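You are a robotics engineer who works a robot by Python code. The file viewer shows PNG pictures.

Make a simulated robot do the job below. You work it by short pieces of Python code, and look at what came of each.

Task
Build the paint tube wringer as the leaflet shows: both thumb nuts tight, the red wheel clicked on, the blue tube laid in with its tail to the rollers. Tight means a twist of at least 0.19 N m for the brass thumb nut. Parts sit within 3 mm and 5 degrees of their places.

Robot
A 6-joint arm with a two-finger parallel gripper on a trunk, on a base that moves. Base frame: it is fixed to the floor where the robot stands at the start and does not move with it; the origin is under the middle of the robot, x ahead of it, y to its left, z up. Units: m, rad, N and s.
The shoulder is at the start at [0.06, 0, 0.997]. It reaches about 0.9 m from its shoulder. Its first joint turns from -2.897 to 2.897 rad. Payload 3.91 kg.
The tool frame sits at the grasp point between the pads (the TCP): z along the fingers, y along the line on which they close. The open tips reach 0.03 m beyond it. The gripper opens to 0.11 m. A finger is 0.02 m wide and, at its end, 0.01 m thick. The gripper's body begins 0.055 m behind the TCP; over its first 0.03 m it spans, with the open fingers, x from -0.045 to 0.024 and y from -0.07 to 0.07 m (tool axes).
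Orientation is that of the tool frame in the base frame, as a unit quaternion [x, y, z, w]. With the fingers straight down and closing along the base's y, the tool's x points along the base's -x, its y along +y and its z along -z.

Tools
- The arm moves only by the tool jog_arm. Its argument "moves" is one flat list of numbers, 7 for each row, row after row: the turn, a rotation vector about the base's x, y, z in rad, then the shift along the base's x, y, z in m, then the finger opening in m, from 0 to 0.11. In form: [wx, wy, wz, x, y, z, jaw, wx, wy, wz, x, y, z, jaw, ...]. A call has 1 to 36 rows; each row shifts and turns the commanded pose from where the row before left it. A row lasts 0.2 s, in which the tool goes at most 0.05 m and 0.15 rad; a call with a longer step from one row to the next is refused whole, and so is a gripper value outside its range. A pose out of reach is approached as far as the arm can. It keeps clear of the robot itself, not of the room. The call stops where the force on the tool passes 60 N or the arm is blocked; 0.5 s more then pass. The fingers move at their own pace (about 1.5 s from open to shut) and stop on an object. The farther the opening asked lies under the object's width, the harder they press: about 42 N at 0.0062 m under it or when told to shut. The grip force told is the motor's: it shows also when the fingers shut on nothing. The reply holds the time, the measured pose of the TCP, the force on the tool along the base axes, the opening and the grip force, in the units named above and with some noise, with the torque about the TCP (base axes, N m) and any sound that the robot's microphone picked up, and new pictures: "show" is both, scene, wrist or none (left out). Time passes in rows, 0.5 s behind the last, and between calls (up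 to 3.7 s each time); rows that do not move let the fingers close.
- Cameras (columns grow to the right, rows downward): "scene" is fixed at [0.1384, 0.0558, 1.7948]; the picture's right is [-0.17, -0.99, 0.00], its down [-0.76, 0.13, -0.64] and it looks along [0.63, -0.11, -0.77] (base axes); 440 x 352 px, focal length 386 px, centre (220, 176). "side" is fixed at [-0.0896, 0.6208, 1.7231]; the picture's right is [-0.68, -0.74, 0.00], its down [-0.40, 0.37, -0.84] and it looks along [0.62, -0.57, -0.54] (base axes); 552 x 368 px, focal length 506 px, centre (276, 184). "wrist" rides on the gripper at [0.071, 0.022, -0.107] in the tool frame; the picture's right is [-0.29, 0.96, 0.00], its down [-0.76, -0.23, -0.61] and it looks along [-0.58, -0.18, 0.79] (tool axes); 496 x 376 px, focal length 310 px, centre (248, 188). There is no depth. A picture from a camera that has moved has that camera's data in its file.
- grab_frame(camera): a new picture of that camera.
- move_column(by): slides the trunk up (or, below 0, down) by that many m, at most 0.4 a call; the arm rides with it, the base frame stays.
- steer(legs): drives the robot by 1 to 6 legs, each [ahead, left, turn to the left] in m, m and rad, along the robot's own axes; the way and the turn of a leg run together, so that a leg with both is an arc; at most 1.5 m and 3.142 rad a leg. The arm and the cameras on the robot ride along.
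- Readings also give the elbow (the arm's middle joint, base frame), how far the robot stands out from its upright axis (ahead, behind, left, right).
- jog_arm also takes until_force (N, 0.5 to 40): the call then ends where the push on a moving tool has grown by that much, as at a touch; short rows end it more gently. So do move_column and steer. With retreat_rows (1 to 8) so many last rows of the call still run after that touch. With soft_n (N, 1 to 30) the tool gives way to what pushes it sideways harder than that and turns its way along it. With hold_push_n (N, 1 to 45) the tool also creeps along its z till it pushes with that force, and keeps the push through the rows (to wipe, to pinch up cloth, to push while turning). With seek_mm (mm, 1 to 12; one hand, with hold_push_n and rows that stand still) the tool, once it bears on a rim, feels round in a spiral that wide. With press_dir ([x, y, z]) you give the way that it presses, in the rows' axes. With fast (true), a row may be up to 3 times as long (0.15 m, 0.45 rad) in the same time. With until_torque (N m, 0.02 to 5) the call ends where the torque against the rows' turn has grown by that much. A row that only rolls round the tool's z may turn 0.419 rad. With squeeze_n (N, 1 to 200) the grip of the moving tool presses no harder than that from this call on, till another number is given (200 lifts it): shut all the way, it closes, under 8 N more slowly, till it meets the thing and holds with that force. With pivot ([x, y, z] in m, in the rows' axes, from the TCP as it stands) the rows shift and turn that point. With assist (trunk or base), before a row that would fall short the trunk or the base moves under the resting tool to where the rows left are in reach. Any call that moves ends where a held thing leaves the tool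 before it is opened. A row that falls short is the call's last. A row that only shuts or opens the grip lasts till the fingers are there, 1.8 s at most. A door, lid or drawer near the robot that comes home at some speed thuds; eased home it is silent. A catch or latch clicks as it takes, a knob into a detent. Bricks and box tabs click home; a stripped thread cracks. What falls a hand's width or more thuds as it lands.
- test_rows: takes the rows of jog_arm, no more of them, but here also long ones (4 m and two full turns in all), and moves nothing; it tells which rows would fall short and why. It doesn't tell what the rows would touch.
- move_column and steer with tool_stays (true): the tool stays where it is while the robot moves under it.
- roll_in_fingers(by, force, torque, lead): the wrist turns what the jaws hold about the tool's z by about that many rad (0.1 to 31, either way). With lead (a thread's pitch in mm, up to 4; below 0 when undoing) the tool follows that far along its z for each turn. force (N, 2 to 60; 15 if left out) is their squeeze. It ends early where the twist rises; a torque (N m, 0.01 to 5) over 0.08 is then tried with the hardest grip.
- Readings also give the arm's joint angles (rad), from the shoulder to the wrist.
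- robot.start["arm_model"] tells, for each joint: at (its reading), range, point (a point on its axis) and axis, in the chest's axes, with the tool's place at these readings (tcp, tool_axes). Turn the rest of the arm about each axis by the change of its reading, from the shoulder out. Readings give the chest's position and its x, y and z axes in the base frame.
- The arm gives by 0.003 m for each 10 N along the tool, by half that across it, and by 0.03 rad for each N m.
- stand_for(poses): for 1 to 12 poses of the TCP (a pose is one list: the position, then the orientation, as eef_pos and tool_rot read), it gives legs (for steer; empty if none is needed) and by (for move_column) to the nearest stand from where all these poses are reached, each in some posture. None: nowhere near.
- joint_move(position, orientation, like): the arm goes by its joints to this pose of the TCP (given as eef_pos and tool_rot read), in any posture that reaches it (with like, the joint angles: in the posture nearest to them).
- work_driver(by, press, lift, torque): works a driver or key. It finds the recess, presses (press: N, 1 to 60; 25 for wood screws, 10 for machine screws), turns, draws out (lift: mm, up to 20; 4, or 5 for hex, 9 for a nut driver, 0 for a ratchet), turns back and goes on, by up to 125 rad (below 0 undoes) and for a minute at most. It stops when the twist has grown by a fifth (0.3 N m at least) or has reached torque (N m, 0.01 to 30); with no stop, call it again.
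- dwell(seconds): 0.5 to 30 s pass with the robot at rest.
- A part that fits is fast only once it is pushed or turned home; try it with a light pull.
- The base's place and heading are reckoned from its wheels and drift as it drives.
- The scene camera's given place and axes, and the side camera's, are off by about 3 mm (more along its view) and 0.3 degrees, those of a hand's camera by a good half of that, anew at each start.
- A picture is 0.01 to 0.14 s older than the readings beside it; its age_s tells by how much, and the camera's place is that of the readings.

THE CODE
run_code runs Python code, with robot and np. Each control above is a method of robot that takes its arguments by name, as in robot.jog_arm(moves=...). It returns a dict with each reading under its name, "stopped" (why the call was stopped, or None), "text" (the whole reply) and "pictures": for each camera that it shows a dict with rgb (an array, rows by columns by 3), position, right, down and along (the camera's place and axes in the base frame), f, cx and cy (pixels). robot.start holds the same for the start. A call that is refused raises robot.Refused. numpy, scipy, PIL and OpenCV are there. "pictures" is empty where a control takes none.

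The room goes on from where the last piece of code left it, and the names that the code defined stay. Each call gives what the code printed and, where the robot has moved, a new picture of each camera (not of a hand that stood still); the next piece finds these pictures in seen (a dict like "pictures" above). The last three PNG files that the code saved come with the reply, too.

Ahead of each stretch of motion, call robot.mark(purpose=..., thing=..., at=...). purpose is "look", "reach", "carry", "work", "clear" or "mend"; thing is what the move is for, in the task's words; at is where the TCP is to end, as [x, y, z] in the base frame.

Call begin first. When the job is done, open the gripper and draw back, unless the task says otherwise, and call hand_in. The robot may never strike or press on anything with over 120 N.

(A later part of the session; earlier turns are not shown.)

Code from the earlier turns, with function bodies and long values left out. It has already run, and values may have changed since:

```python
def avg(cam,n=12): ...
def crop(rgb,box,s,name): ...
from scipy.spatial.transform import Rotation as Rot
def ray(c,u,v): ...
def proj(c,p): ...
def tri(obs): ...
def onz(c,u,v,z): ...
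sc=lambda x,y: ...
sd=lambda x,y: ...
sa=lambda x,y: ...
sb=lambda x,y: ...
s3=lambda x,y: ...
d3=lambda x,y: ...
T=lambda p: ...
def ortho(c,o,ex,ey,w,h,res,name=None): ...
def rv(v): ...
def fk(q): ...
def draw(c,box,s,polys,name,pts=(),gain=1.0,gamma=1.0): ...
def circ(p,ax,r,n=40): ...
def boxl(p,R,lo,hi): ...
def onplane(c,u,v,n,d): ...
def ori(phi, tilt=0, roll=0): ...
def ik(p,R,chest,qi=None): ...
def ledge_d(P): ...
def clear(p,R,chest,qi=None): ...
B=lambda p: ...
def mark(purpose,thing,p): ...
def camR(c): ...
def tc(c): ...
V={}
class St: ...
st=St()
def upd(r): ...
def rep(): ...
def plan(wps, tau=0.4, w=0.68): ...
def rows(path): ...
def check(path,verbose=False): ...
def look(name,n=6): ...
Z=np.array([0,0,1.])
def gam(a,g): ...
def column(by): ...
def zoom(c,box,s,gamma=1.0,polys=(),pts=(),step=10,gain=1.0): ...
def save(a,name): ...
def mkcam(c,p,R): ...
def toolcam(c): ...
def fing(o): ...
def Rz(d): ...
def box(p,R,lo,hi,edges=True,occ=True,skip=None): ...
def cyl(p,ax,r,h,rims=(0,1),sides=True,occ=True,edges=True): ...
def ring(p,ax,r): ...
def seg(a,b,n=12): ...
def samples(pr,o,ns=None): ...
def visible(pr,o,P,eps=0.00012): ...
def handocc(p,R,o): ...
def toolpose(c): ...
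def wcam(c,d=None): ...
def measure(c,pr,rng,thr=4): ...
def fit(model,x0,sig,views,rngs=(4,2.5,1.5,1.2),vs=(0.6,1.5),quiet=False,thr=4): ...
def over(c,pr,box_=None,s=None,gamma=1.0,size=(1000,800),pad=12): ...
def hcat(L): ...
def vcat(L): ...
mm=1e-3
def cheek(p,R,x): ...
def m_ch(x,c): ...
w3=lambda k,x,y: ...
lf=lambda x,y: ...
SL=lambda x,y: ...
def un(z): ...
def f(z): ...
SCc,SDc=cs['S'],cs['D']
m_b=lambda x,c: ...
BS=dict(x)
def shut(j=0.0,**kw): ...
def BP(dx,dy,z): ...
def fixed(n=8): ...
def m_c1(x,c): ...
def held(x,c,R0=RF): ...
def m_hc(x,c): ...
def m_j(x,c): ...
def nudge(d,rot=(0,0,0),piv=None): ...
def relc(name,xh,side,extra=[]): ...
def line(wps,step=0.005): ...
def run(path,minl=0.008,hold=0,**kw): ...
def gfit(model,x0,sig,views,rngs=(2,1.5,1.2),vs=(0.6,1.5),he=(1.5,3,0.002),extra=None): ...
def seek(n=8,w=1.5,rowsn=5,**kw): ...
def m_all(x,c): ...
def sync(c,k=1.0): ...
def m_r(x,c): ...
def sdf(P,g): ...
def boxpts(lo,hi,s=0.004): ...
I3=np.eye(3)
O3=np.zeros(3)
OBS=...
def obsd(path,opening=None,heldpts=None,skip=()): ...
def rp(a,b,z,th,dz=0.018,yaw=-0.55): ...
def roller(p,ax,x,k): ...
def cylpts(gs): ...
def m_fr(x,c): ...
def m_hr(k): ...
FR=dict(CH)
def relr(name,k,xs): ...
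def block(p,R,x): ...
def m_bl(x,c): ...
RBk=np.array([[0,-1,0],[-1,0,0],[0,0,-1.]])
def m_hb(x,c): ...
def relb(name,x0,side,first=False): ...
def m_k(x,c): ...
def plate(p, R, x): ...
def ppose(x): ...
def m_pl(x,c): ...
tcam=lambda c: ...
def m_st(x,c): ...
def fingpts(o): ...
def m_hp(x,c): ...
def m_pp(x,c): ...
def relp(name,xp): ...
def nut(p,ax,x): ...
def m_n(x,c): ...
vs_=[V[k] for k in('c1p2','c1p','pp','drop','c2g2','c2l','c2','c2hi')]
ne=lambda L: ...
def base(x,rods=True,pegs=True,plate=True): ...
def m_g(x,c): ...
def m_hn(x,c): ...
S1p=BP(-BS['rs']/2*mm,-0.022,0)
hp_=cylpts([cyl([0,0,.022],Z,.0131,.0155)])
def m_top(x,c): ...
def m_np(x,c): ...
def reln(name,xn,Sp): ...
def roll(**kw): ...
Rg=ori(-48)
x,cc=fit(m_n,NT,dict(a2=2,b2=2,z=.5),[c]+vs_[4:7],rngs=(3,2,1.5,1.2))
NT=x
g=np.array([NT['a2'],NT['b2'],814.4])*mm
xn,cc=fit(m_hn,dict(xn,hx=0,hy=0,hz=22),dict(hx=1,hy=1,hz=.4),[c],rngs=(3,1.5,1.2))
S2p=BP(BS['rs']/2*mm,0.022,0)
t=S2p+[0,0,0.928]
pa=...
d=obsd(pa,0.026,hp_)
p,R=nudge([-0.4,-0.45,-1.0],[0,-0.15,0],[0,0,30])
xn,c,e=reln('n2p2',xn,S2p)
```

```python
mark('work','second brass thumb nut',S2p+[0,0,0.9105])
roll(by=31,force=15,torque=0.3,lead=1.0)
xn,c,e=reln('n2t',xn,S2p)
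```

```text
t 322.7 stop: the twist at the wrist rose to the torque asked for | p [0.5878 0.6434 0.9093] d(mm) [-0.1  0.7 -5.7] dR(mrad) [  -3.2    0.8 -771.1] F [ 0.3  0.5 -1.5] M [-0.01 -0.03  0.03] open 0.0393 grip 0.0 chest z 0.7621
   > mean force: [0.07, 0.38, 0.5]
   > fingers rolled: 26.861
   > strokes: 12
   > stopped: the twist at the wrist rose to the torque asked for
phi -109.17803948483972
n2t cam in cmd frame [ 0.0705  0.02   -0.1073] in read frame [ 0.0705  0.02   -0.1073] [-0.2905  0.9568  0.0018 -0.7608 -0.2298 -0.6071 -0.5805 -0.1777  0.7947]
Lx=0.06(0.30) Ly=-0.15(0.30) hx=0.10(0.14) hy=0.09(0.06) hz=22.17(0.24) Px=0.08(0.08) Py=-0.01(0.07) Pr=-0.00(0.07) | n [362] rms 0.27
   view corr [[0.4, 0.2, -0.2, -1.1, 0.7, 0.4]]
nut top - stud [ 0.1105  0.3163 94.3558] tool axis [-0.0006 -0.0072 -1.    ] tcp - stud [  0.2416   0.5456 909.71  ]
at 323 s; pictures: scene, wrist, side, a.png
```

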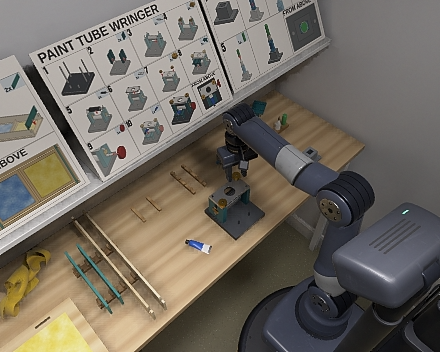

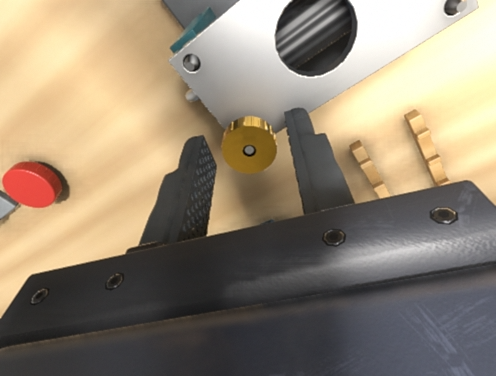

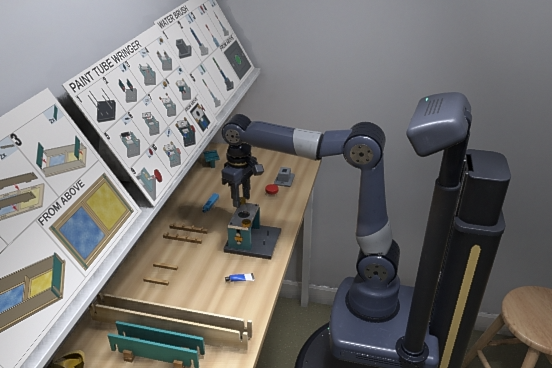

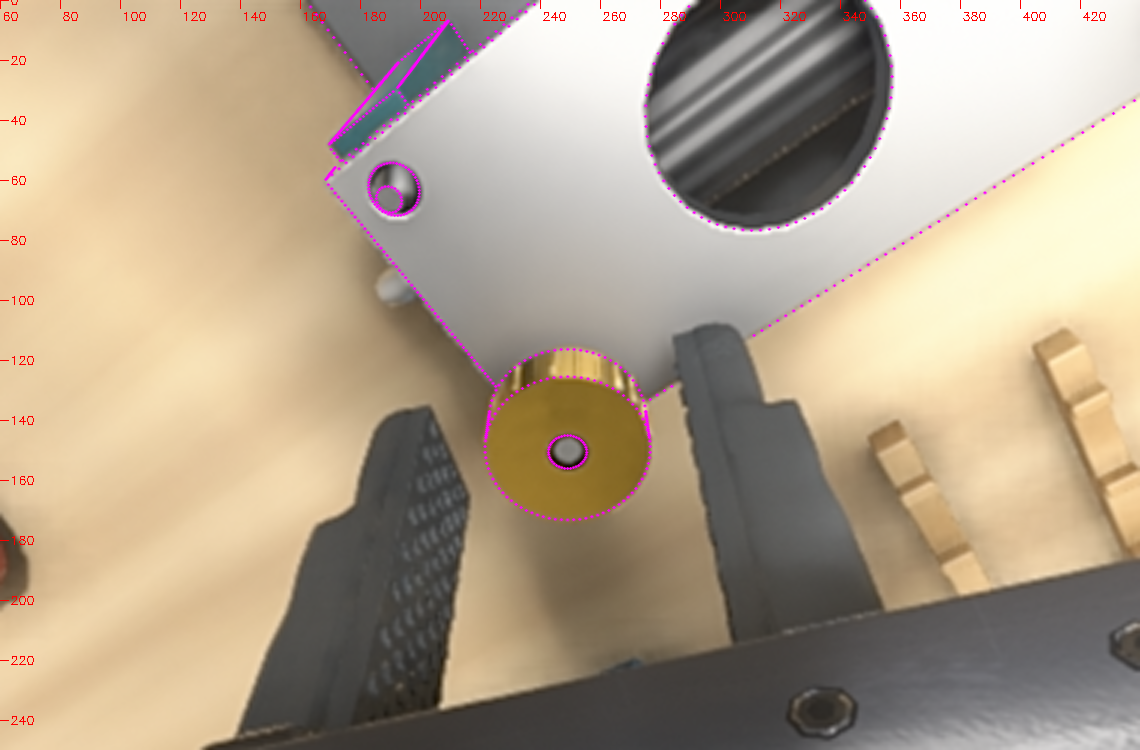

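```python
cN=c
OBS['nuts'].append(cyl(S2p+[0,0,0.8732],Z,.0131,.015));FR.update({k:xn[k] for k in('pl','pw','pt','pc','phr','Px','Py','Pr','Lx','Ly')})
def tray(p,R,x):
    l,w,t,h,rx,rw,rh,lr,lo=[x[k]*mm for k in('tl','tw','tt','th','rbx','rbw','rbh','lr','lo')]
    return [box(p,R,[-l/2,-w/2,h],[l/2,w/2,h+t])]+[box(p,R,[s*rx-rw/2,-w/2,h+t],[s*rx+rw/2,w/2,h+t+rh]) for s in(-1,1)]+[cyl(p+R@[s*.022,lo,0],R[:,2],lr,h,rims=(0,)) for s in(-1,1)]
def m_t(x,c): return tray(np.array([x['a'],x['b'],x['z']])*mm,Rz(x['yaw']),x)
w1=wcam(V['w1']);print(tri([(w1,640/3,643/3),(SCc,100+714/4.5,90+76/4.5),(SDc,120+504/5.5,135+114/5.5)]))
TR=dict(a=936,b=861,z=777.3,yaw=30,tl=68,tw=50,tt=4,th=33,rbx=17,rbw=3,rbh=4,lr=8,lo=0)
sgT=dict(a=3,b=3,z=.5,yaw=3,tl=.7,tw=.7,tt=1,th=3,rbx=1,rbw=.5,rbh=1,lr=1,lo=1)
x,cc=fit(m_t,TR,sgT,[V['w1'],SCc,SDc],rngs=(3,2,1.5,1.2),thr=2.5);TR=x
save(hcat([over(c,m_t(x,c),size=(520,600),gamma=0.55,pad=6) for c in cc]),'a.png')
def wheel(p,ax,x):
    # p: centre of the closed outer face; ax points outward (away from the hub)
    ax=np.array(ax,float);return [cyl(p-ax*x['dh']*mm,ax,x['dr']*mm,x['dh']*mm),cyl(p-ax*(x['dh']+x['uh'])*mm,ax,x['ur']*mm,x['uh']*mm,rims=(0,))]
def m_w(x,c): return wheel(np.array([x['a'],x['b'],x['z']])*mm,Z,x)
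WH=dict(a=802,b=603,z=798,dh=12,dr=22,uh=8,ur=8.5)
x,cc=fit(m_w,WH,dict(a=3,b=3,z=2,dh=1,dr=.5),[V['w1'],V['n2t'],V['b1p']],rngs=(4,2,1.5,1.2));WH=x
save(hcat([over(c,m_w(x,c),size=(520,600),gamma=0.8,pad=8) for c in cc]),'b.png')
```

```text
(array([0.9386, 0.8612, 0.8133]), [array([-0.15,  1.22]), array([0.03, 0.67]), array([ 0.12, -0.09])])
a=938.16(1.02) b=861.35(1.24) z=777.32(0.49) yaw=28.63(0.45) tl=68.51(0.53) tw=49.45(0.35) tt=2.91(0.62) th=33.62(1.00) rbx=17.47(0.32) rbw=2.73(0.41) rbh=2.46(0.53) lr=7.85(0.40) lo=-0.69(0.47) | n [171, 86, 78] rms 0.20
   view corr [[-0.1, -0.0, -0.0, 0.0, 0.3, 0.3], [0.1, 0.9, -0.7, -0.2, 0.8, -0.7], [0.0, -0.2, 0.1, -0.6, 0.1, -0.6]]
a=802.04(0.79) b=602.56(0.45) z=798.24(0.92) dh=12.67(0.21) dr=21.74(0.09) | n [65, 65, 26] rms 0.21
   view corr [[-0.0, 0.2, 0.1, 0.4, 0.1, 0.0], [0.0, -0.1, -0.1, -0.1, 0.1, -0.1], [-0.0, -0.1, -0.1, -0.2, 0.0, -0.1]]
at 323 s; pictures: a.png, b.png
```

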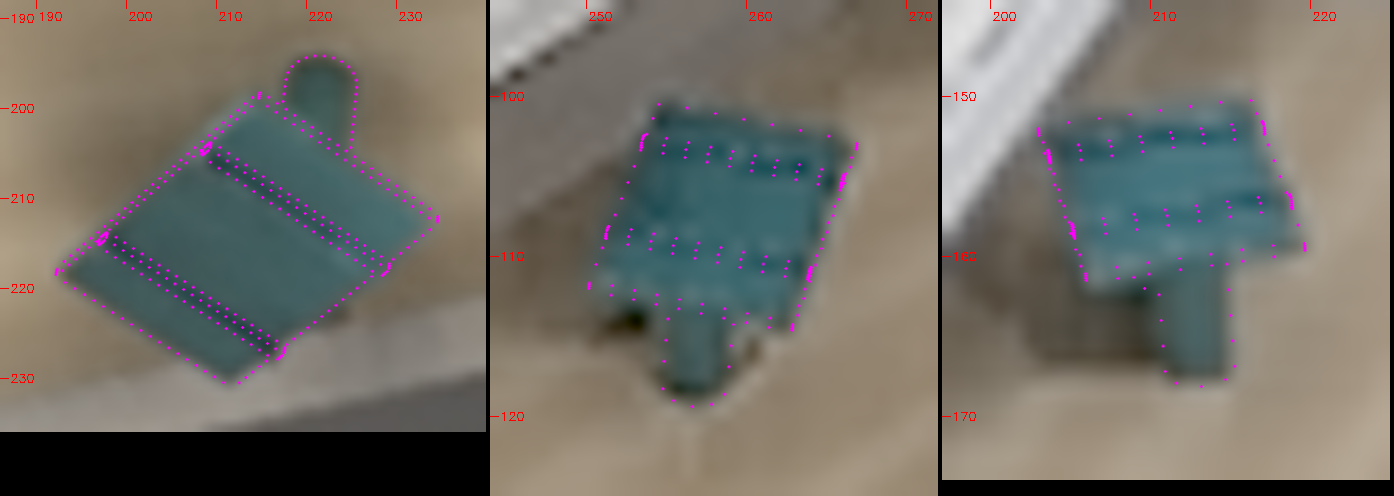

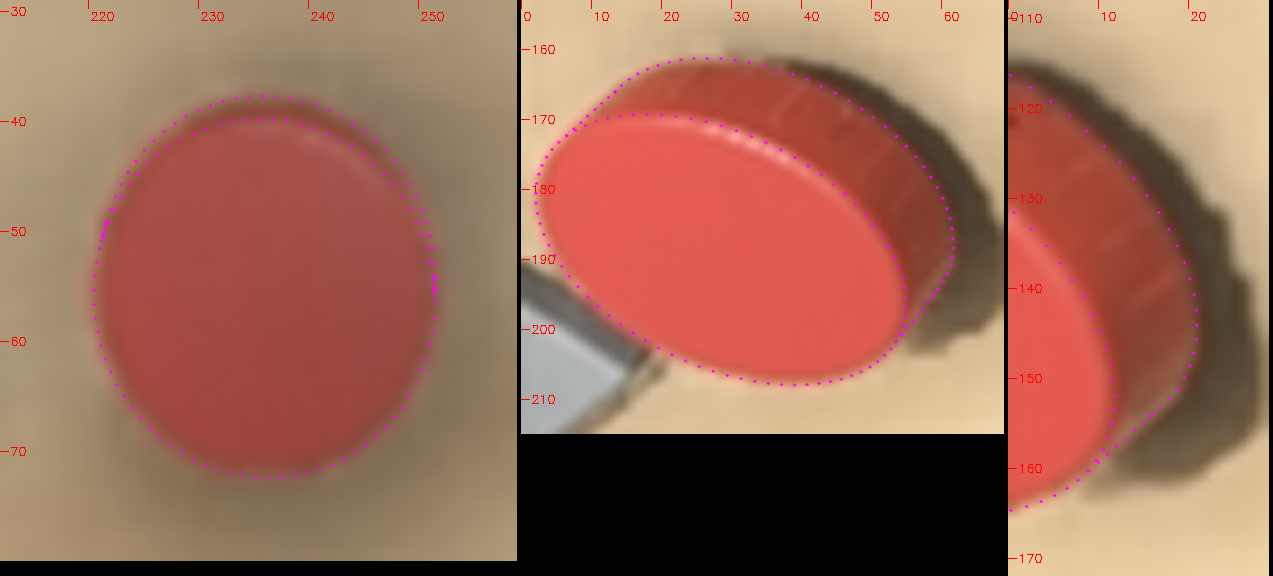

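```python
cb=wcam(V['b1a'])
print('cap top',tri([(cb,45,243),(w1,533/3,535/3),(SDc,120+672/5.5,135+90/5.5)]),'brush tip',tri([(cb,89,258),(w1,588/3,537/3)]),'board',onz(cb,152,127,.777),onz(cb,20,162,.777))
OBS['brush']=[box(O3,I3,[.866,.73,.777],[.975,.77,.79]),box(O3,I3,[.905,.735,.777],[.968,.765,.85])]
OBS['tray']=m_t(TR,None);OBS['wheel']=m_w(WH,None);OBS['rwall']=[box(O3,I3,[1.1,0,0],[1.3,1,2])]
sync(cN,0.8)
cp0=st.cp.copy();ch0=st.chest
print([round(clear(st.cp+[0,0,d],st.cR,(ch0[0]+[0,0,d],ch0[1]))[2],3) for d in np.arange(0,0.13,0.02)])
UP=0.11
st.cp=cp0+[0,0,UP];st.chest=(ch0[0]+[0,0,UP],ch0[1])
phT=-90+TR['yaw'];Rg=ori(phT,-37)
g=np.array([TR['a'],TR['b'],812.5])*mm-0.019*Rg[:,2];print(g)
wpT=[([0.72,0.65,0.925],ori(-95,-28),0.07,0.18),([0.80,0.72,0.862],ori(-80,-38),0.084,0.18),([0.865,0.80,0.855],ori(-68,-39),None,0.15),(g+[0.004,-0.012,0.024],ori(phT,-39),None,0.12)]
pa=plan(wpT+[(g,Rg,None,0.05)])
d=obsd(pa);o=check(pa,True)
st.cp=cp0;st.chest=ch0
```

```text
cap top (array([0.9551, 0.7487, 0.8348]), [array([-0.28,  0.22]), array([0.25, 0.98]), array([0.37, 0.32])]) brush tip (array([0.9182, 0.747 , 0.8521]), [array([-0.92, -0.07]), array([0.3 , 0.13])]) board [0.8669 0.7355 0.777 ] [0.9681 0.7313 0.777 ]
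sync [0.7883 0.3044 0.41  ] [-2.7529  0.603   0.346 ]
[np.float64(0.028), np.float64(0.028), np.float64(0.028), np.float64(0.019), np.float64(0.01), np.float64(0.012), np.float64(0.01)]
[0.9436 0.8513 0.8277]
{'body-brush': (12.2, 19), 'fing-brush': (12.4, 10), 'fing-tray': (5.3, 14)}
[0.596  0.644  1.0142] [ 0.07  0.27  0.    1.25 -0.    1.6   0.24] [0.    0.018 0.292 0.23  0.207]
[0.6174 0.645  0.9988] [ 0.12  0.24  0.    1.34 -0.01  1.47  0.15] [0.    0.021 0.273 0.234 0.191]
[0.6465 0.6464 0.9779] [0.19 0.2  0.   1.45 0.01 1.28 0.02] [0.    0.033 0.249 0.241 0.169]
[0.6755 0.6479 0.957 ] [ 0.28  0.18  0.    1.55  0.06  1.09 -0.14] [0.    0.048 0.224 0.249 0.148]
[0.7042 0.6505 0.9363] [ 0.37  0.19  0.    1.63  0.15  0.91 -0.34] [0.    0.068 0.199 0.255 0.127]
[0.7304 0.6611 0.9166] [ 0.45  0.24  0.    1.66  0.29  0.79 -0.57] [0.    0.081 0.176 0.252 0.108]
[0.7541 0.6798 0.8981] [ 0.51  0.33  0.    1.63  0.44  0.74 -0.81] [0.    0.089 0.151 0.238 0.09 ]
[0.7773 0.7002 0.8799] [ 0.57  0.43  0.    1.58  0.58  0.73 -1.04] [0.    0.089 0.126 0.219 0.072]
[0.7993 0.7212 0.8661] [ 0.6   0.53  0.    1.5   0.68  0.75 -1.21] [0.    0.083 0.107 0.198 0.059]
[0.8192 0.7436 0.8599] [ 0.63  0.62  0.    1.38  0.71  0.82 -1.29] [0.    0.069 0.098 0.174 0.053]
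[0.838  0.7668 0.8579] [ 0.64  0.71  0.    1.24  0.71  0.9  -1.32] [0.    0.052 0.096 0.149 0.051]
[0.857  0.7887 0.856 ] [ 0.65  0.8   0.    1.09  0.7   0.99 -1.34] [0.    0.039 0.093 0.125 0.049]
[0.8773 0.805  0.8546] [ 0.67  0.88  0.    0.94  0.69  1.07 -1.34] [0.    0.032 0.091 0.107 0.048]
[0.8987 0.816  0.8536] [ 0.69  0.96  0.    0.8   0.67  1.15 -1.34] [0.    0.029 0.09  0.095 0.047]
[0.9203 0.8263 0.8528] [ 0.7   1.05  0.    0.63  0.66  1.24 -1.33] [0.    0.029 0.089 0.084 0.046]
[0.9385 0.8357 0.8508] [ 0.72  1.14  0.    0.46  0.65  1.33 -1.31] [0.    0.031 0.088 0.073 0.044]
[0.946  0.8424 0.845 ] [ 0.72  1.21  0.    0.35  0.64  1.38 -1.29] [0.    0.036 0.083 0.066 0.038]
[0.9451 0.8469 0.8364] [ 0.71  1.23  0.    0.32  0.63  1.38 -1.28] [0.    0.043 0.076 0.06  0.03 ]
[0.944  0.8502 0.83  ] [ 0.7   1.24  0.    0.31  0.62  1.37 -1.28] [0.    0.048 0.071 0.056 0.023]
[0.9436 0.8513 0.8277] [ 0.7   1.25  0.    0.3   0.61  1.37 -1.27] [0.    0.05  0.069 0.055 0.021]
rows 20 ikerr 0.0000 ledge 0.018 body 0.069 wall 0.055 tip 0.0207 q [ 0.7   1.25  0.    0.3   0.61  1.37 -1.27]
at 323 s; pictures: none, as the robot has not moved
```

```python
OBS['brush']=[box(O3,I3,[.866,.73,.777],[.975,.77,.79]),cyl([.918,.748,.777],Z,.01,.057),cyl([.918,.748,.777],Z,.003,.076),cyl([.955,.7487,.777],Z,.009,.06)]
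mark('reach','teal feed tray',g)
pa=plan([(st.cp+[0,0,0.025],None,None,0.1),([0.63,0.645,0.938],ori(-105,-8),0.05,0.18),wpT[0]])
d=obsd(pa);assert d>0.003
run(pa)
r=robot.move_column(by=UP,tool_stays=True);upd(r);rep()
pa=plan([wpT[1],([0.858,0.803,0.857],ori(-68,-39),None,0.15),wpT[3]])
d=obsd(pa);assert d>0.004
print(robot.test_rows(moves=rows(pa))['text'])
run(pa,minl=0.015)
c=look('ta',10)
x,cc=fit(m_t,TR,sgT,[c,V['w1'],SCc,SDc],rngs=(4,3,2,1.5,1.2),thr=2.5);TR=x
save(over(cc[0],m_t(x,cc[0]),size=(1200,1000),gamma=0.55,pad=15),'a.png')
```

```text
{'fing-plate': (8.8, 0), 'fing-nuts': (6.1, 1)}
rows 8 ikerr 0.0000 ledge 0.028 body 0.185 wall 0.228 tip 0.1069 q [ 0.42  0.12  0.    1.42  0.18  1.14 -0.39]
t 324.8 stop: None | p [0.72   0.6507 0.9249] d(mm) [ 0.   0.7 -0.1] dR(mrad) [-3.5 -2.  -0.7] F [ 0.1 -0.1  0.7] M [ 0.   -0.01  0.03] open 0.0689 grip 0.1 chest z 0.7621
   > joints allow a turn about the tool's z of: [3.316, -2.618]
t 327.1 stop: None | p [0.7197 0.6506 0.9239] d(mm) [-0.3  0.6 -1.1] dR(mrad) [-3.5 -2.  -0.7] F [ 1.  -0.2 -0.1] M [-0.01 -0.05  0.03] open 0.0689 grip 0.1 chest z 0.8679
{'fing-tray': (5.5, 10)}
every row is in reach
rows 13 ikerr 0.0000 ledge 0.028 body 0.088 wall 0.069 tip 0.0451 q [ 0.72  1.19  0.    0.34  0.65  1.39 -1.29]
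t 330.6 stop: None | p [0.9478 0.841  0.8507] d(mm) [ 0.2  1.7 -1. ] dR(mrad) [-4.5  1.1  0.5] F [-0.4  0.5  0.4] M [-0.02  0.01  0.02] open 0.0849 grip 0.0 chest z 0.8698
   > joints allow a turn about the tool's z of: [4.189, -1.571]
ta cam in cmd frame [ 0.0713  0.02   -0.1059] in read frame [ 0.0722  0.0212 -0.1072] [-0.291   0.9567  0.0006 -0.763  -0.2318 -0.6034 -0.5771 -0.1761  0.7974]
a=938.03(0.52) b=861.27(0.66) z=777.38(0.41) yaw=28.61(0.12) tl=67.17(0.23) tw=49.18(0.23) tt=5.96(0.08) th=31.61(0.26) rbx=17.05(0.07) rbw=3.78(0.06) rbh=3.77(0.11) lr=8.69(0.11) lo=-0.50(0.36) | n [556, 156, 83, 73] rms 0.19
   view corr [[0.5, -0.1, -0.1, 0.1, 1.5, -0.1], [-0.5, 0.1, 0.0, 0.2, 0.8, 1.2], [-0.4, 0.5, -0.5, -0.4, 0.5, -0.2], [-0.1, -0.2, -0.0, -0.3, 0.1, -0.9]]
at 331 s; pictures: scene, wrist, side, a.png
```

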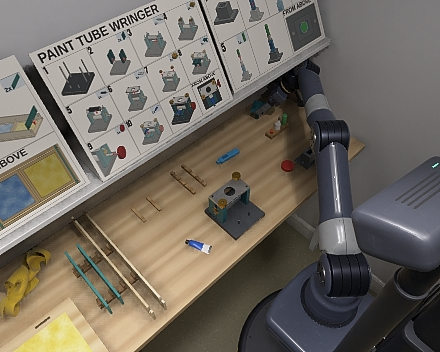

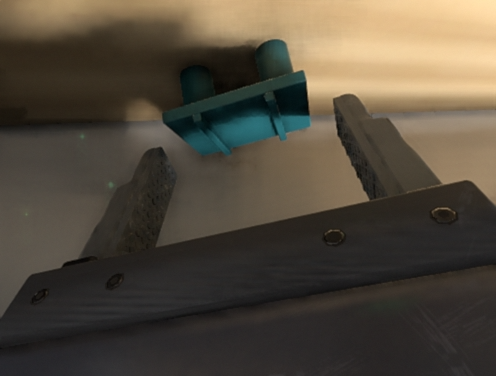

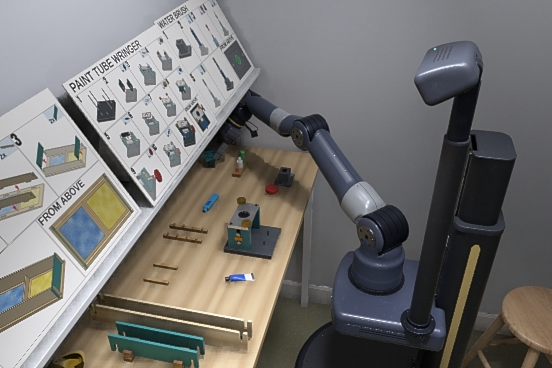

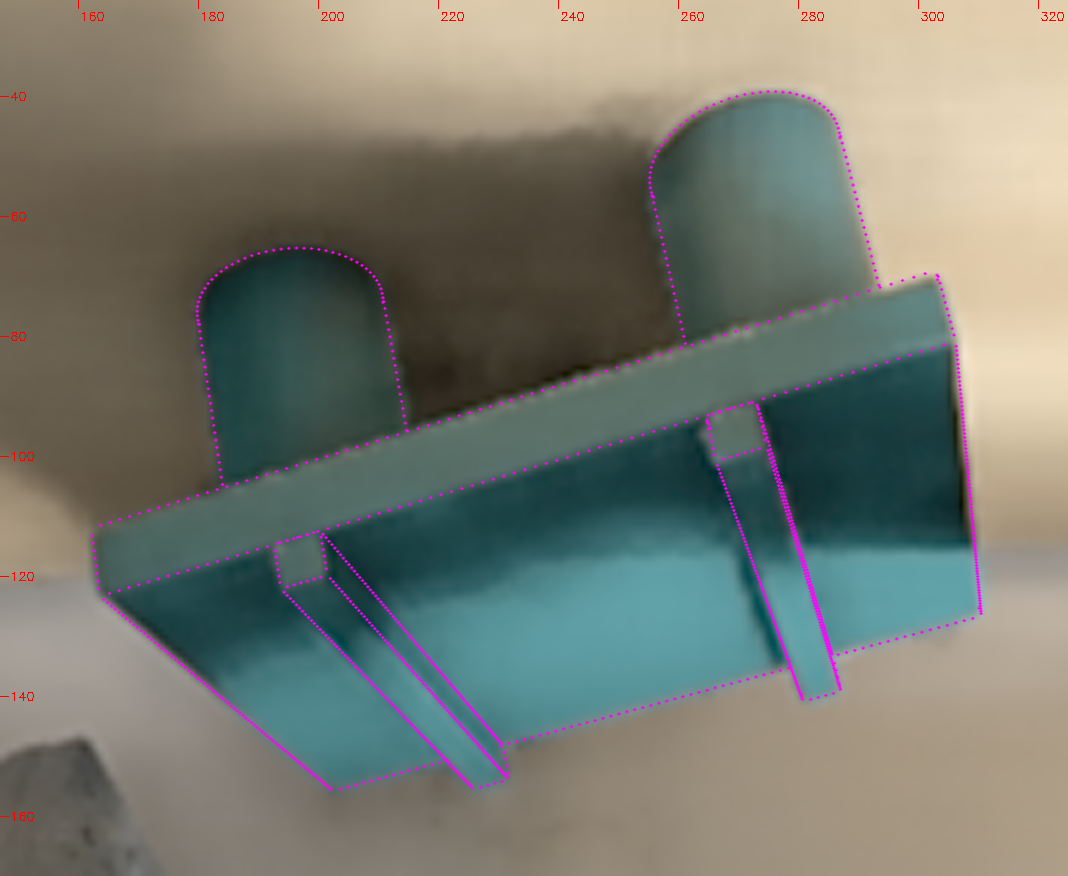

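```python
sync(cc[0],0.8)
OBS['tray']=m_t(TR,None)
phT=-90+TR['yaw'];Rg=ori(phT,-38)
g=np.array([TR['a'],TR['b'],812])*mm-0.019*Rg[:,2]-0.002*Rz(TR['yaw'])[:,1]
pa=plan([(g,Rg,None,0.05)])
d=obsd(pa);assert d>0.004
print(robot.test_rows(moves=rows(pa))['text'])
run(pa)
c=look('tg',10)
x,cc=fit(m_t,TR,sgT,[c,V['ta'],V['w1']],rngs=(4,3,2,1.5,1.2),thr=2.5);TR=x
p,R=cc[0]['tp'];e=R.T@(np.array([x['a'],x['b'],x['z']])*mm-p);hRT=R.T@Rz(x['yaw']);print('tray in tool',e,np.degrees(Rot.from_matrix(RBk.T@hRT).as_rotvec()))
save(over(cc[0],m_t(x,cc[0]),size=(1200,1000),gamma=0.55,pad=25),'a.png')
assert abs(e[1])<0.003
shut(0.0)
```

```text
sync [ 0.8943  0.7155 -1.0865] [-5.5476  0.9503  0.2653]
{'fing-tray': (7.6, 1)}
every row is in reach
rows 5 ikerr 0.0000 ledge 0.033 body 0.066 wall 0.058 tip 0.0202 q [ 0.7   1.23  0.    0.34  0.63  1.35 -1.29]
t 331.9 stop: None | p [0.9434 0.8498 0.8278] d(mm) [-1.2  0.5  0.8] dR(mrad) [4.2 3.5 0.9] F [-1.   0.5 -0.1] M [-0.01 -0.02  0.01] open 0.0849 grip 0.0 chest z 0.8698
   > joints allow a turn about the tool's z of: [4.189, -1.571]
tg cam in cmd frame [ 0.0715  0.0216 -0.1071] in read frame [ 0.0723  0.0209 -0.1074] [-0.2884  0.9576 -0.0021 -0.7568 -0.2293 -0.6121 -0.5865 -0.1749  0.7908]
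a=937.59(0.40) b=861.69(0.52) z=777.38(0.34) yaw=28.76(0.09) tl=67.41(0.19) tw=49.34(0.21) tt=5.98(0.05) th=31.72(0.18) rbx=17.08(0.05) rbw=3.68(0.04) rbh=3.84(0.07) lr=8.99(0.06) lo=-0.19(0.30) | n [577, 555, 157] rms 0.20
   view corr [[0.3, -0.0, -0.4, -0.7, 0.1, -1.2], [0.3, -0.2, 0.3, -0.3, 1.6, 0.9], [-0.6, 0.2, 0.1, 0.6, 1.0, 1.5]]
tray in tool [ 0.0198 -0.0006  0.0483] [-38.2428   0.0222   0.1439]
t 333.0 stop: None | p [0.9434 0.8495 0.828 ] d(mm) [-1.1  0.2  1. ] dR(mrad) [ 5.9 -1.1  1.1] F [0.  0.6 1.6] M [0.02 0.03 0.  ] open 0.0671 grip 41.7 chest z 0.8698
   > mean force: [0.02, -0.13, 0.24]
   > joints allow a turn about the tool's z of: [4.189, -1.571]
at 333 s; pictures: scene, wrist, side, a.png
```

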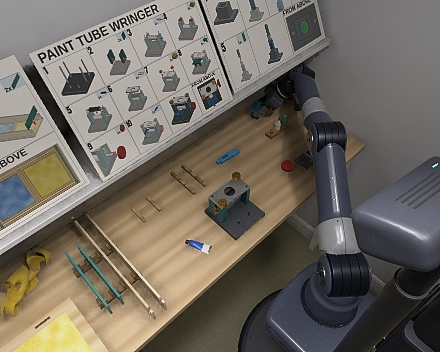

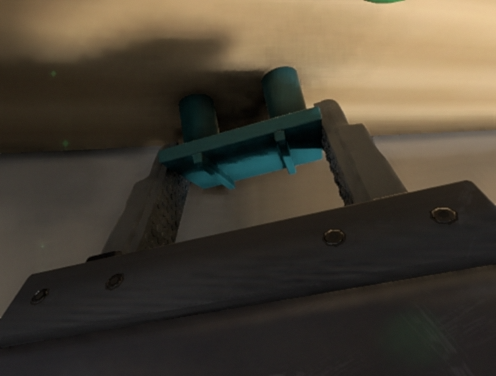

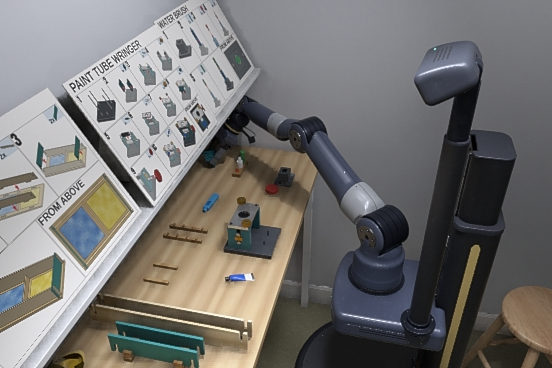

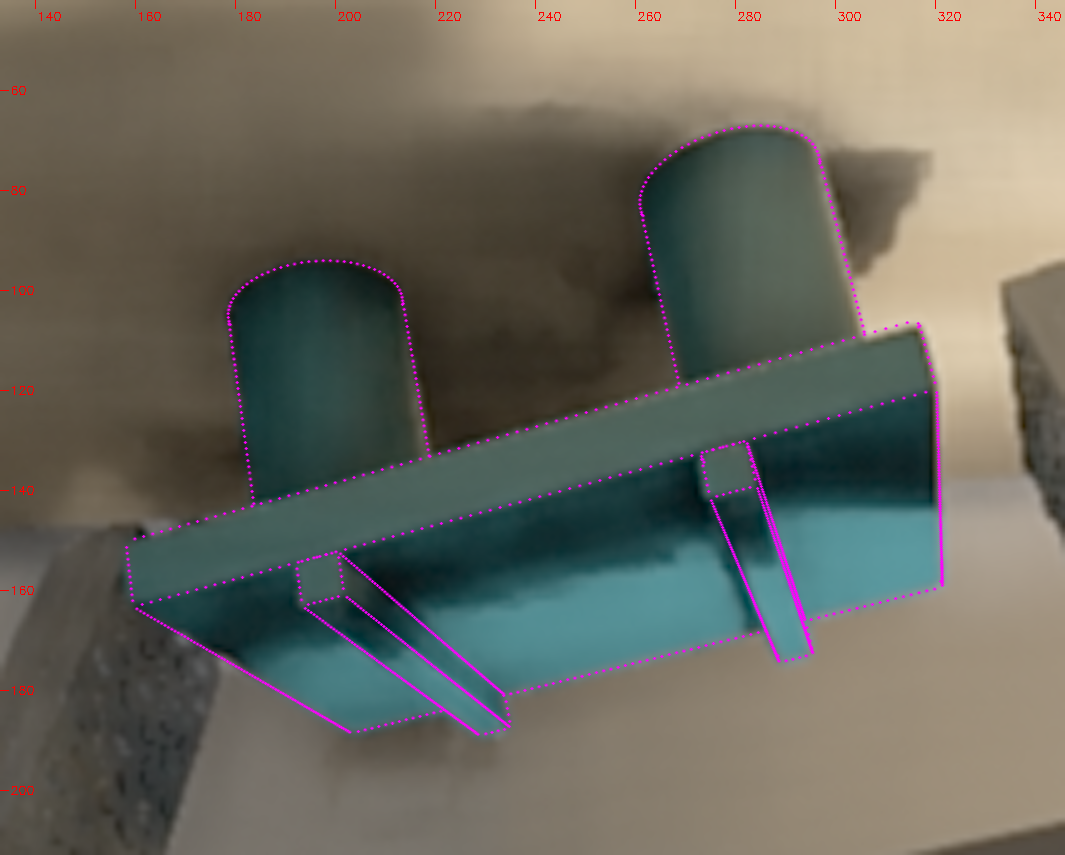

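```python
sync(cc[0],0.7)
hpos=np.array([0.0198,0,0.0483]);hRT=RBk@rv(np.radians([-38.24,0,0]))
hp_=np.vstack([boxpts([-.034,-.025,.0317],[.034,.025,.042]),cylpts([cyl([s*.022,0,0],Z,.009,.032) for s in(-1,1)])])@hRT.T+hpos
Rt_=Rz(BS['byaw'])@hRT.T;TP=BP(0,-BS['pb']*mm,BS['bz']*mm);t=TP+[0,0,0.020]-Rt_@hpos;print(t)
OBS.pop('tray')
pa=plan([(st.cp+[0,-0.002,0.02],None,None,0.06),([0.85,0.815,0.855],ori(-68,-38.5),None,0.13),([0.79,0.73,0.866],ori(-80,-38.3),None,0.16),([0.675,0.555,0.872],Rt_,None,0.18),(t+[0.008,-0.002,0.007],Rt_,None,0.15),(t,Rt_,None,0.04)])
d=obsd(pa,0.067,hp_);assert d>0.003
tx=robot.test_rows(moves=rows(pa+[(t-[0,0,0.022],Rt_,0.0)]))['text'];print(tx);assert 'every row' in tx
mark('carry','teal feed tray',t-[0,0,0.02])
run(pa,minl=0.012,hold=1)
def m_ht(x,c): return tray(*held(x,c,RBk),x)
def m_tp(x,c): return m_ht(x,c)+m_top(x,c)
xt=dict(FR,hx=19.8,hy=0,hz=48.3,rx=-38.24,ry=0,rz=0,**{k:TR[k] for k in('tl','tw','tt','th','rbx','rbw','rbh','lr','lo')})
def relt(name,xt):
    c=look(name)
    x,cc=fit(m_tp,xt,dict(hx=.5,hy=.3,hz=.5,rx=.7,ry=.3,rz=.3,Lx=.3,Ly=.3,Rx=.3,Ry=.3,Px=.3,Py=.3),[c],rngs=(3,2,1.5,1.2),thr=3);c=cc[0]
    ph,Rh=held(x,c,RBk);e=(ph+Rh[:,1]*x['lo']*mm-TP)*1e3;er=np.degrees(Rot.from_matrix(Rh@Rz(x['byaw']).T).as_rotvec());print('legs - pegs',e,'rot',er)
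    save(over(c,m_tp(x,c),(70,0,420,240),4,gamma=0.7),'a.png');return x,c,e,er
xt,c,e,er=relt('tp',xt)
```

```text
sync [-0.6432 -0.3868  0.62  ] [3.505  2.4225 0.2888]
[0.5373 0.5431 0.8634]
{'fing-cheeks': (12.7, 17), 'held-base': (7.6, 17), 'held-cheeks': (1.0, 17), 'held-plate': (4.3, 17)}
Traceback (most recent call last):
  File "code85", line 8, in <module>
    d=obsd(pa,0.067,hp_);assert d>0.003
                                ^^^^^^^
AssertionError
at 333 s; pictures: none, as the robot has not moved
```

```python
pa=plan([(st.cp+[0,-0.002,0.02],None,None,0.06),([0.85,0.815,0.855],ori(-68,-38.5),None,0.13),([0.79,0.73,0.866],ori(-80,-38.3),None,0.16),([0.675,0.53,0.872],Rt_,None,0.18),(t+[0.012,-0.012,0.007],Rt_,None,0.15),(t,Rt_,None,0.04)])
d=obsd(pa,0.067,hp_);assert d>0.003
tx=robot.test_rows(moves=rows(pa+[(t-[0,0,0.022],Rt_,0.0)]))['text'];print(tx);assert 'every row' in tx
mark('carry','teal feed tray',t-[0,0,0.02])
run(pa,minl=0.012,hold=1)
def m_ht(x,c): return tray(*held(x,c,RBk),x)
def m_tp(x,c): return m_ht(x,c)+m_top(x,c)
xt=dict(FR,hx=19.8,hy=0,hz=48.3,rx=-38.24,ry=0,rz=0,**{k:TR[k] for k in('tl','tw','tt','th','rbx','rbw','rbh','lr','lo')})
def relt(name,xt):
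    c=look(name)
    x,cc=fit(m_tp,xt,dict(hx=.5,hy=.3,hz=.5,rx=.7,ry=.3,rz=.3,Lx=.3,Ly=.3,Rx=.3,Ry=.3,Px=.3,Py=.3),[c],rngs=(3,2,1.5,1.2),thr=3);c=cc[0]
    ph,Rh=held(x,c,RBk);e=(ph+Rh[:,1]*x['lo']*mm-TP)*1e3;er=np.degrees(Rot.from_matrix(Rh@Rz(x['byaw']).T).as_rotvec());print('legs - pegs',e,'rot',er)
    save(over(c,m_tp(x,c),(70,0,420,240),4,gamma=0.7),'a.png');return x,c,e,er
xt,c,e,er=relt('tp',xt)
```

```text
{'held-base': (8.3, 22), 'held-cheeks': (11.6, 23), 'held-plate': (14.5, 23)}
every row is in reach
rows 24 ikerr 0.0000 ledge 0.027 body 0.069 wall 0.059 tip 0.0237 q [-0.17 -0.16  0.    2.28 -0.28  0.38  0.39]
t 339.0 stop: None | p [0.5363 0.5429 0.8636] d(mm) [-0.9 -0.2  0.2] dR(mrad) [ 0.7 -1.5  2.8] F [-0.3 -0.2 -0.7] M [-0.03 -0.01  0.01] open 0.0668 grip 41.3 chest z 0.8691
   > joints allow a turn about the tool's z of: [2.618, -3.316]
tp cam in cmd frame [ 0.072   0.0216 -0.1065] in read frame [ 0.0718  0.0209 -0.1063] [-0.2874  0.9578  0.001  -0.7607 -0.2276 -0.6079 -0.582  -0.1754  0.794 ]
Lx=0.00(0.09) Ly=0.33(0.23) Rx=0.13(0.14) Ry=0.38(0.25) Px=0.04(0.30) Py=0.02(0.26) hx=20.51(0.09) hy=-0.17(0.05) hz=46.91(0.13) rx=-38.01(0.07) ry=-0.05(0.08) rz=0.12(0.09) | n [827] rms 0.25
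   view corr [[0.2, -1.1, 0.4, -1.1, -0.2, 0.7]]
legs - pegs [-0.563  -3.4083 21.0354] rot [ 0.1399 -0.2174  0.2739]
at 339 s; pictures: scene, wrist, side, a.png
```

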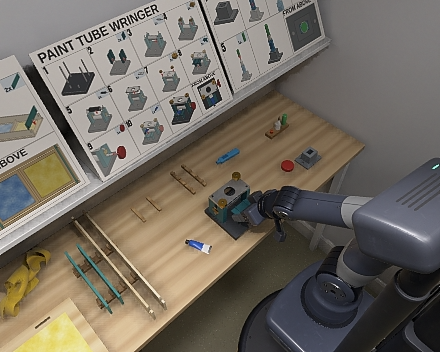

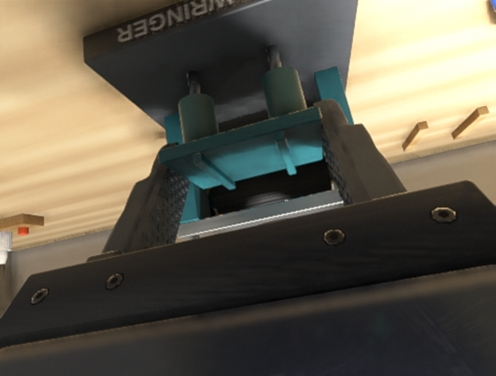

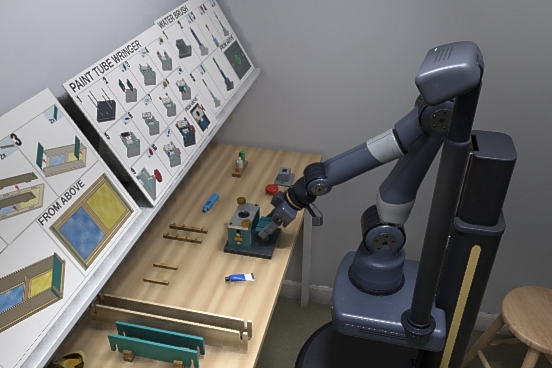

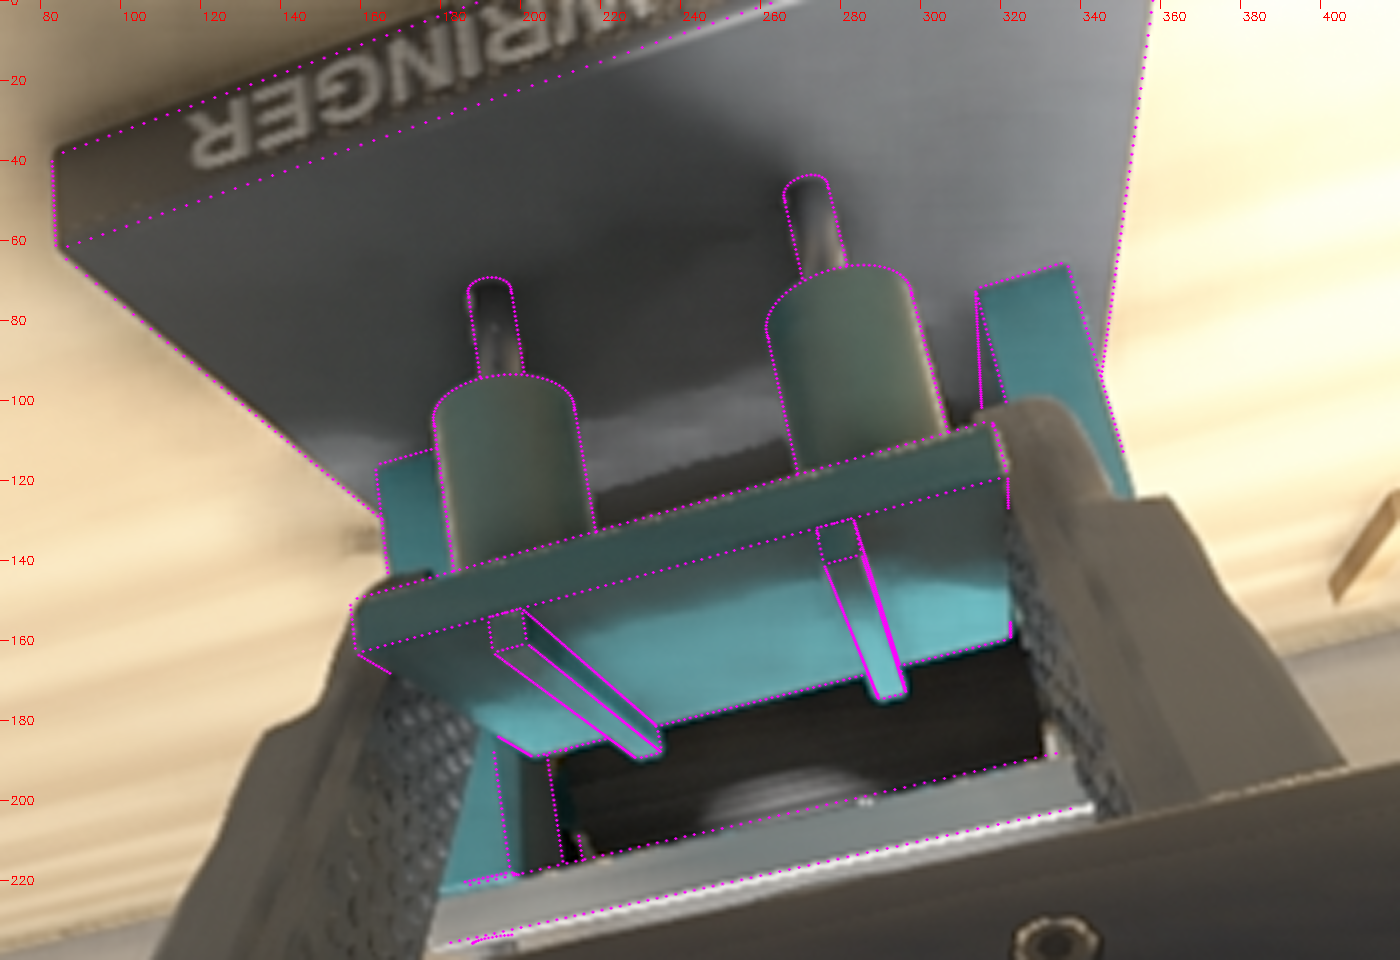

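```python
a,b=fixed(12)
ph,Rh=held(xt,c,RBk);tp_=c['tp']
HOC=handocc(*tp_,0.067)[1:]+[box(*tp_,[-.045,-.06,-.25],[.026,.06,-.054],False)]
def m_tf(x,c): return tray(ph+np.array([x['dx'],x['dy'],x['dz']])*mm,Rh,x)+m_top(x,c)+HOC
x,cf=fit(m_tf,dict(xt,dx=0,dy=0,dz=0),dict(dx=.3,dy=2,dz=1),[b,a],rngs=(1.5,1.2,1),thr=3)
save(hcat([over(q,m_tf(x,q),size=(740,900),gamma=0.6,pad=4) for q in cf]),'a.png')
```

```text
dx=-0.04(0.29) dy=1.27(0.53) dz=-0.58(0.61) | n [198, 171] rms 0.22
   view corr [[1.1, 1.5, -2.0, -0.0, -0.1, -1.2], [0.4, 1.1, -3.6, 0.5, 0.1, -0.4]]
at 339 s; pictures: a.png
```

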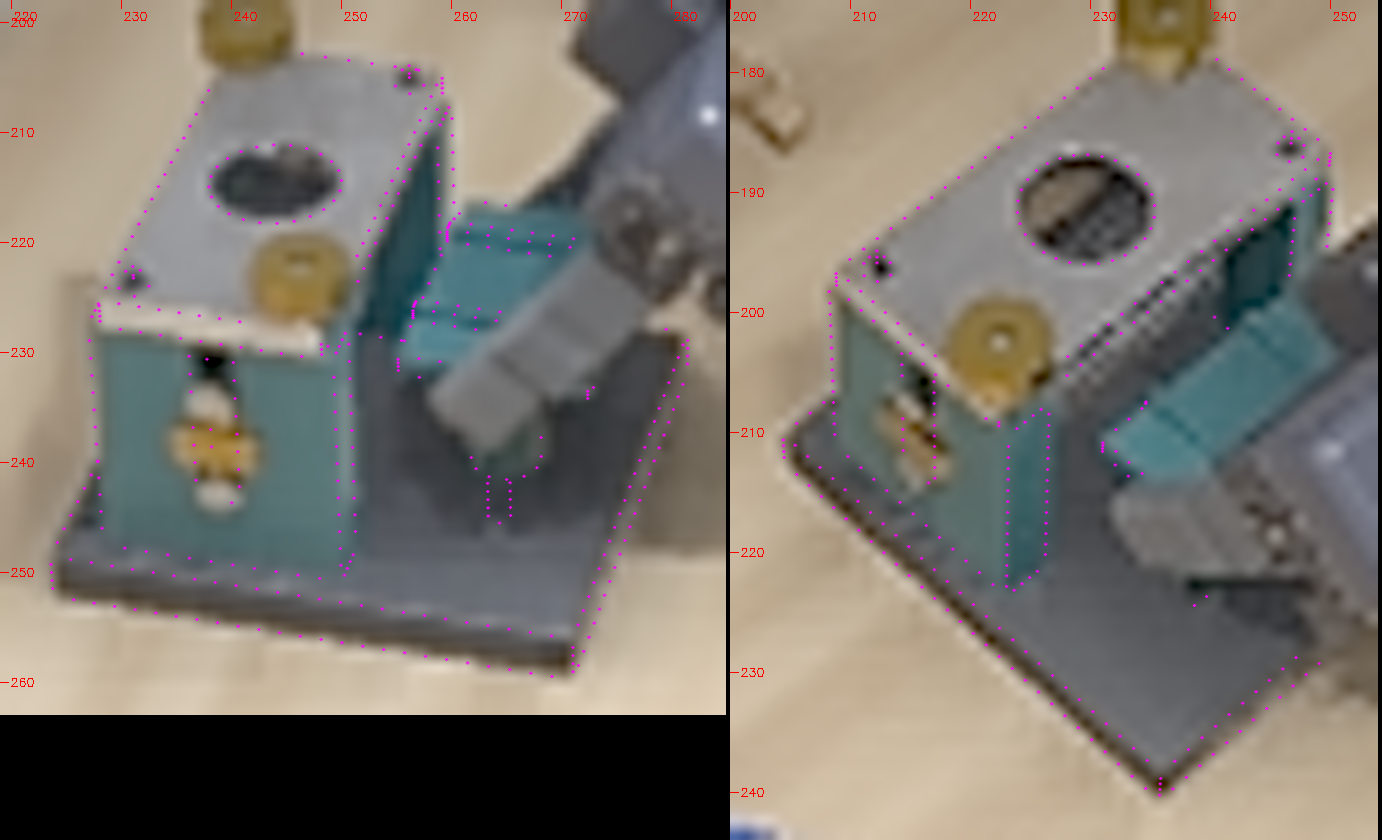

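```python
p,R=nudge([0.5,2.6,-1.5],[-0.1,0.15,-0.2],[20.5,0,47])
run(line([(p,R),(p-[0,0,0.0015],R),(p-[0,0,0.022],R)],0.004),until_force=4)
xt,c,e,er=relt('tp2',xt)
```

```text
rows 8 ikerr 0.0000 ledge 0.222 body 0.079 wall 0.380 tip 0.0331 q [-0.15 -0.09  0.    2.31 -0.34  0.27  0.45]
t 341.3 stop: stopped in row 8: the force on the tool changed by as much as was asked; the commanded pose now lies on the row's line, as far along as the tool got | p [0.537  0.5458 0.8436] d(mm) [-0.9  0.1 -0. ] dR(mrad) [ 1.9 -3.9  5.7] F [-0.1 -1.5  2.5] M [-0.02  0.08 -0.03] open 0.0668 grip 41.1 chest z 0.8691
   > joints allow a turn about the tool's z of: [2.618, -3.491]
   > stopped in row 8: the force on the tool changed by as much as was asked; the commanded pose now lies on the row's line, as far along as the tool got
tp2 cam in cmd frame [ 0.0718  0.0216 -0.1067] in read frame [ 0.0714  0.0213 -0.1069] [-0.2857  0.9582  0.0003 -0.7593 -0.2263 -0.6101 -0.5847 -0.1747  0.7924]
Lx=-0.00(0.12) Ly=0.75(0.24) Rx=0.06(0.15) Ry=0.60(0.27) Px=0.04(0.30) Py=0.02(0.30) hx=19.45(0.11) hy=-0.03(0.05) hz=47.79(0.14) rx=-37.14(0.09) ry=0.23(0.08) rz=0.38(0.09) | n [637] rms 0.24
   view corr [[0.2, -1.0, 0.5, -1.5, -0.1, 0.7]]
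legs - pegs [-0.1359  0.9853  1.5595] rot [1.0071 0.0074 0.5211]
at 341 s; pictures: scene, wrist, side, a.png
```

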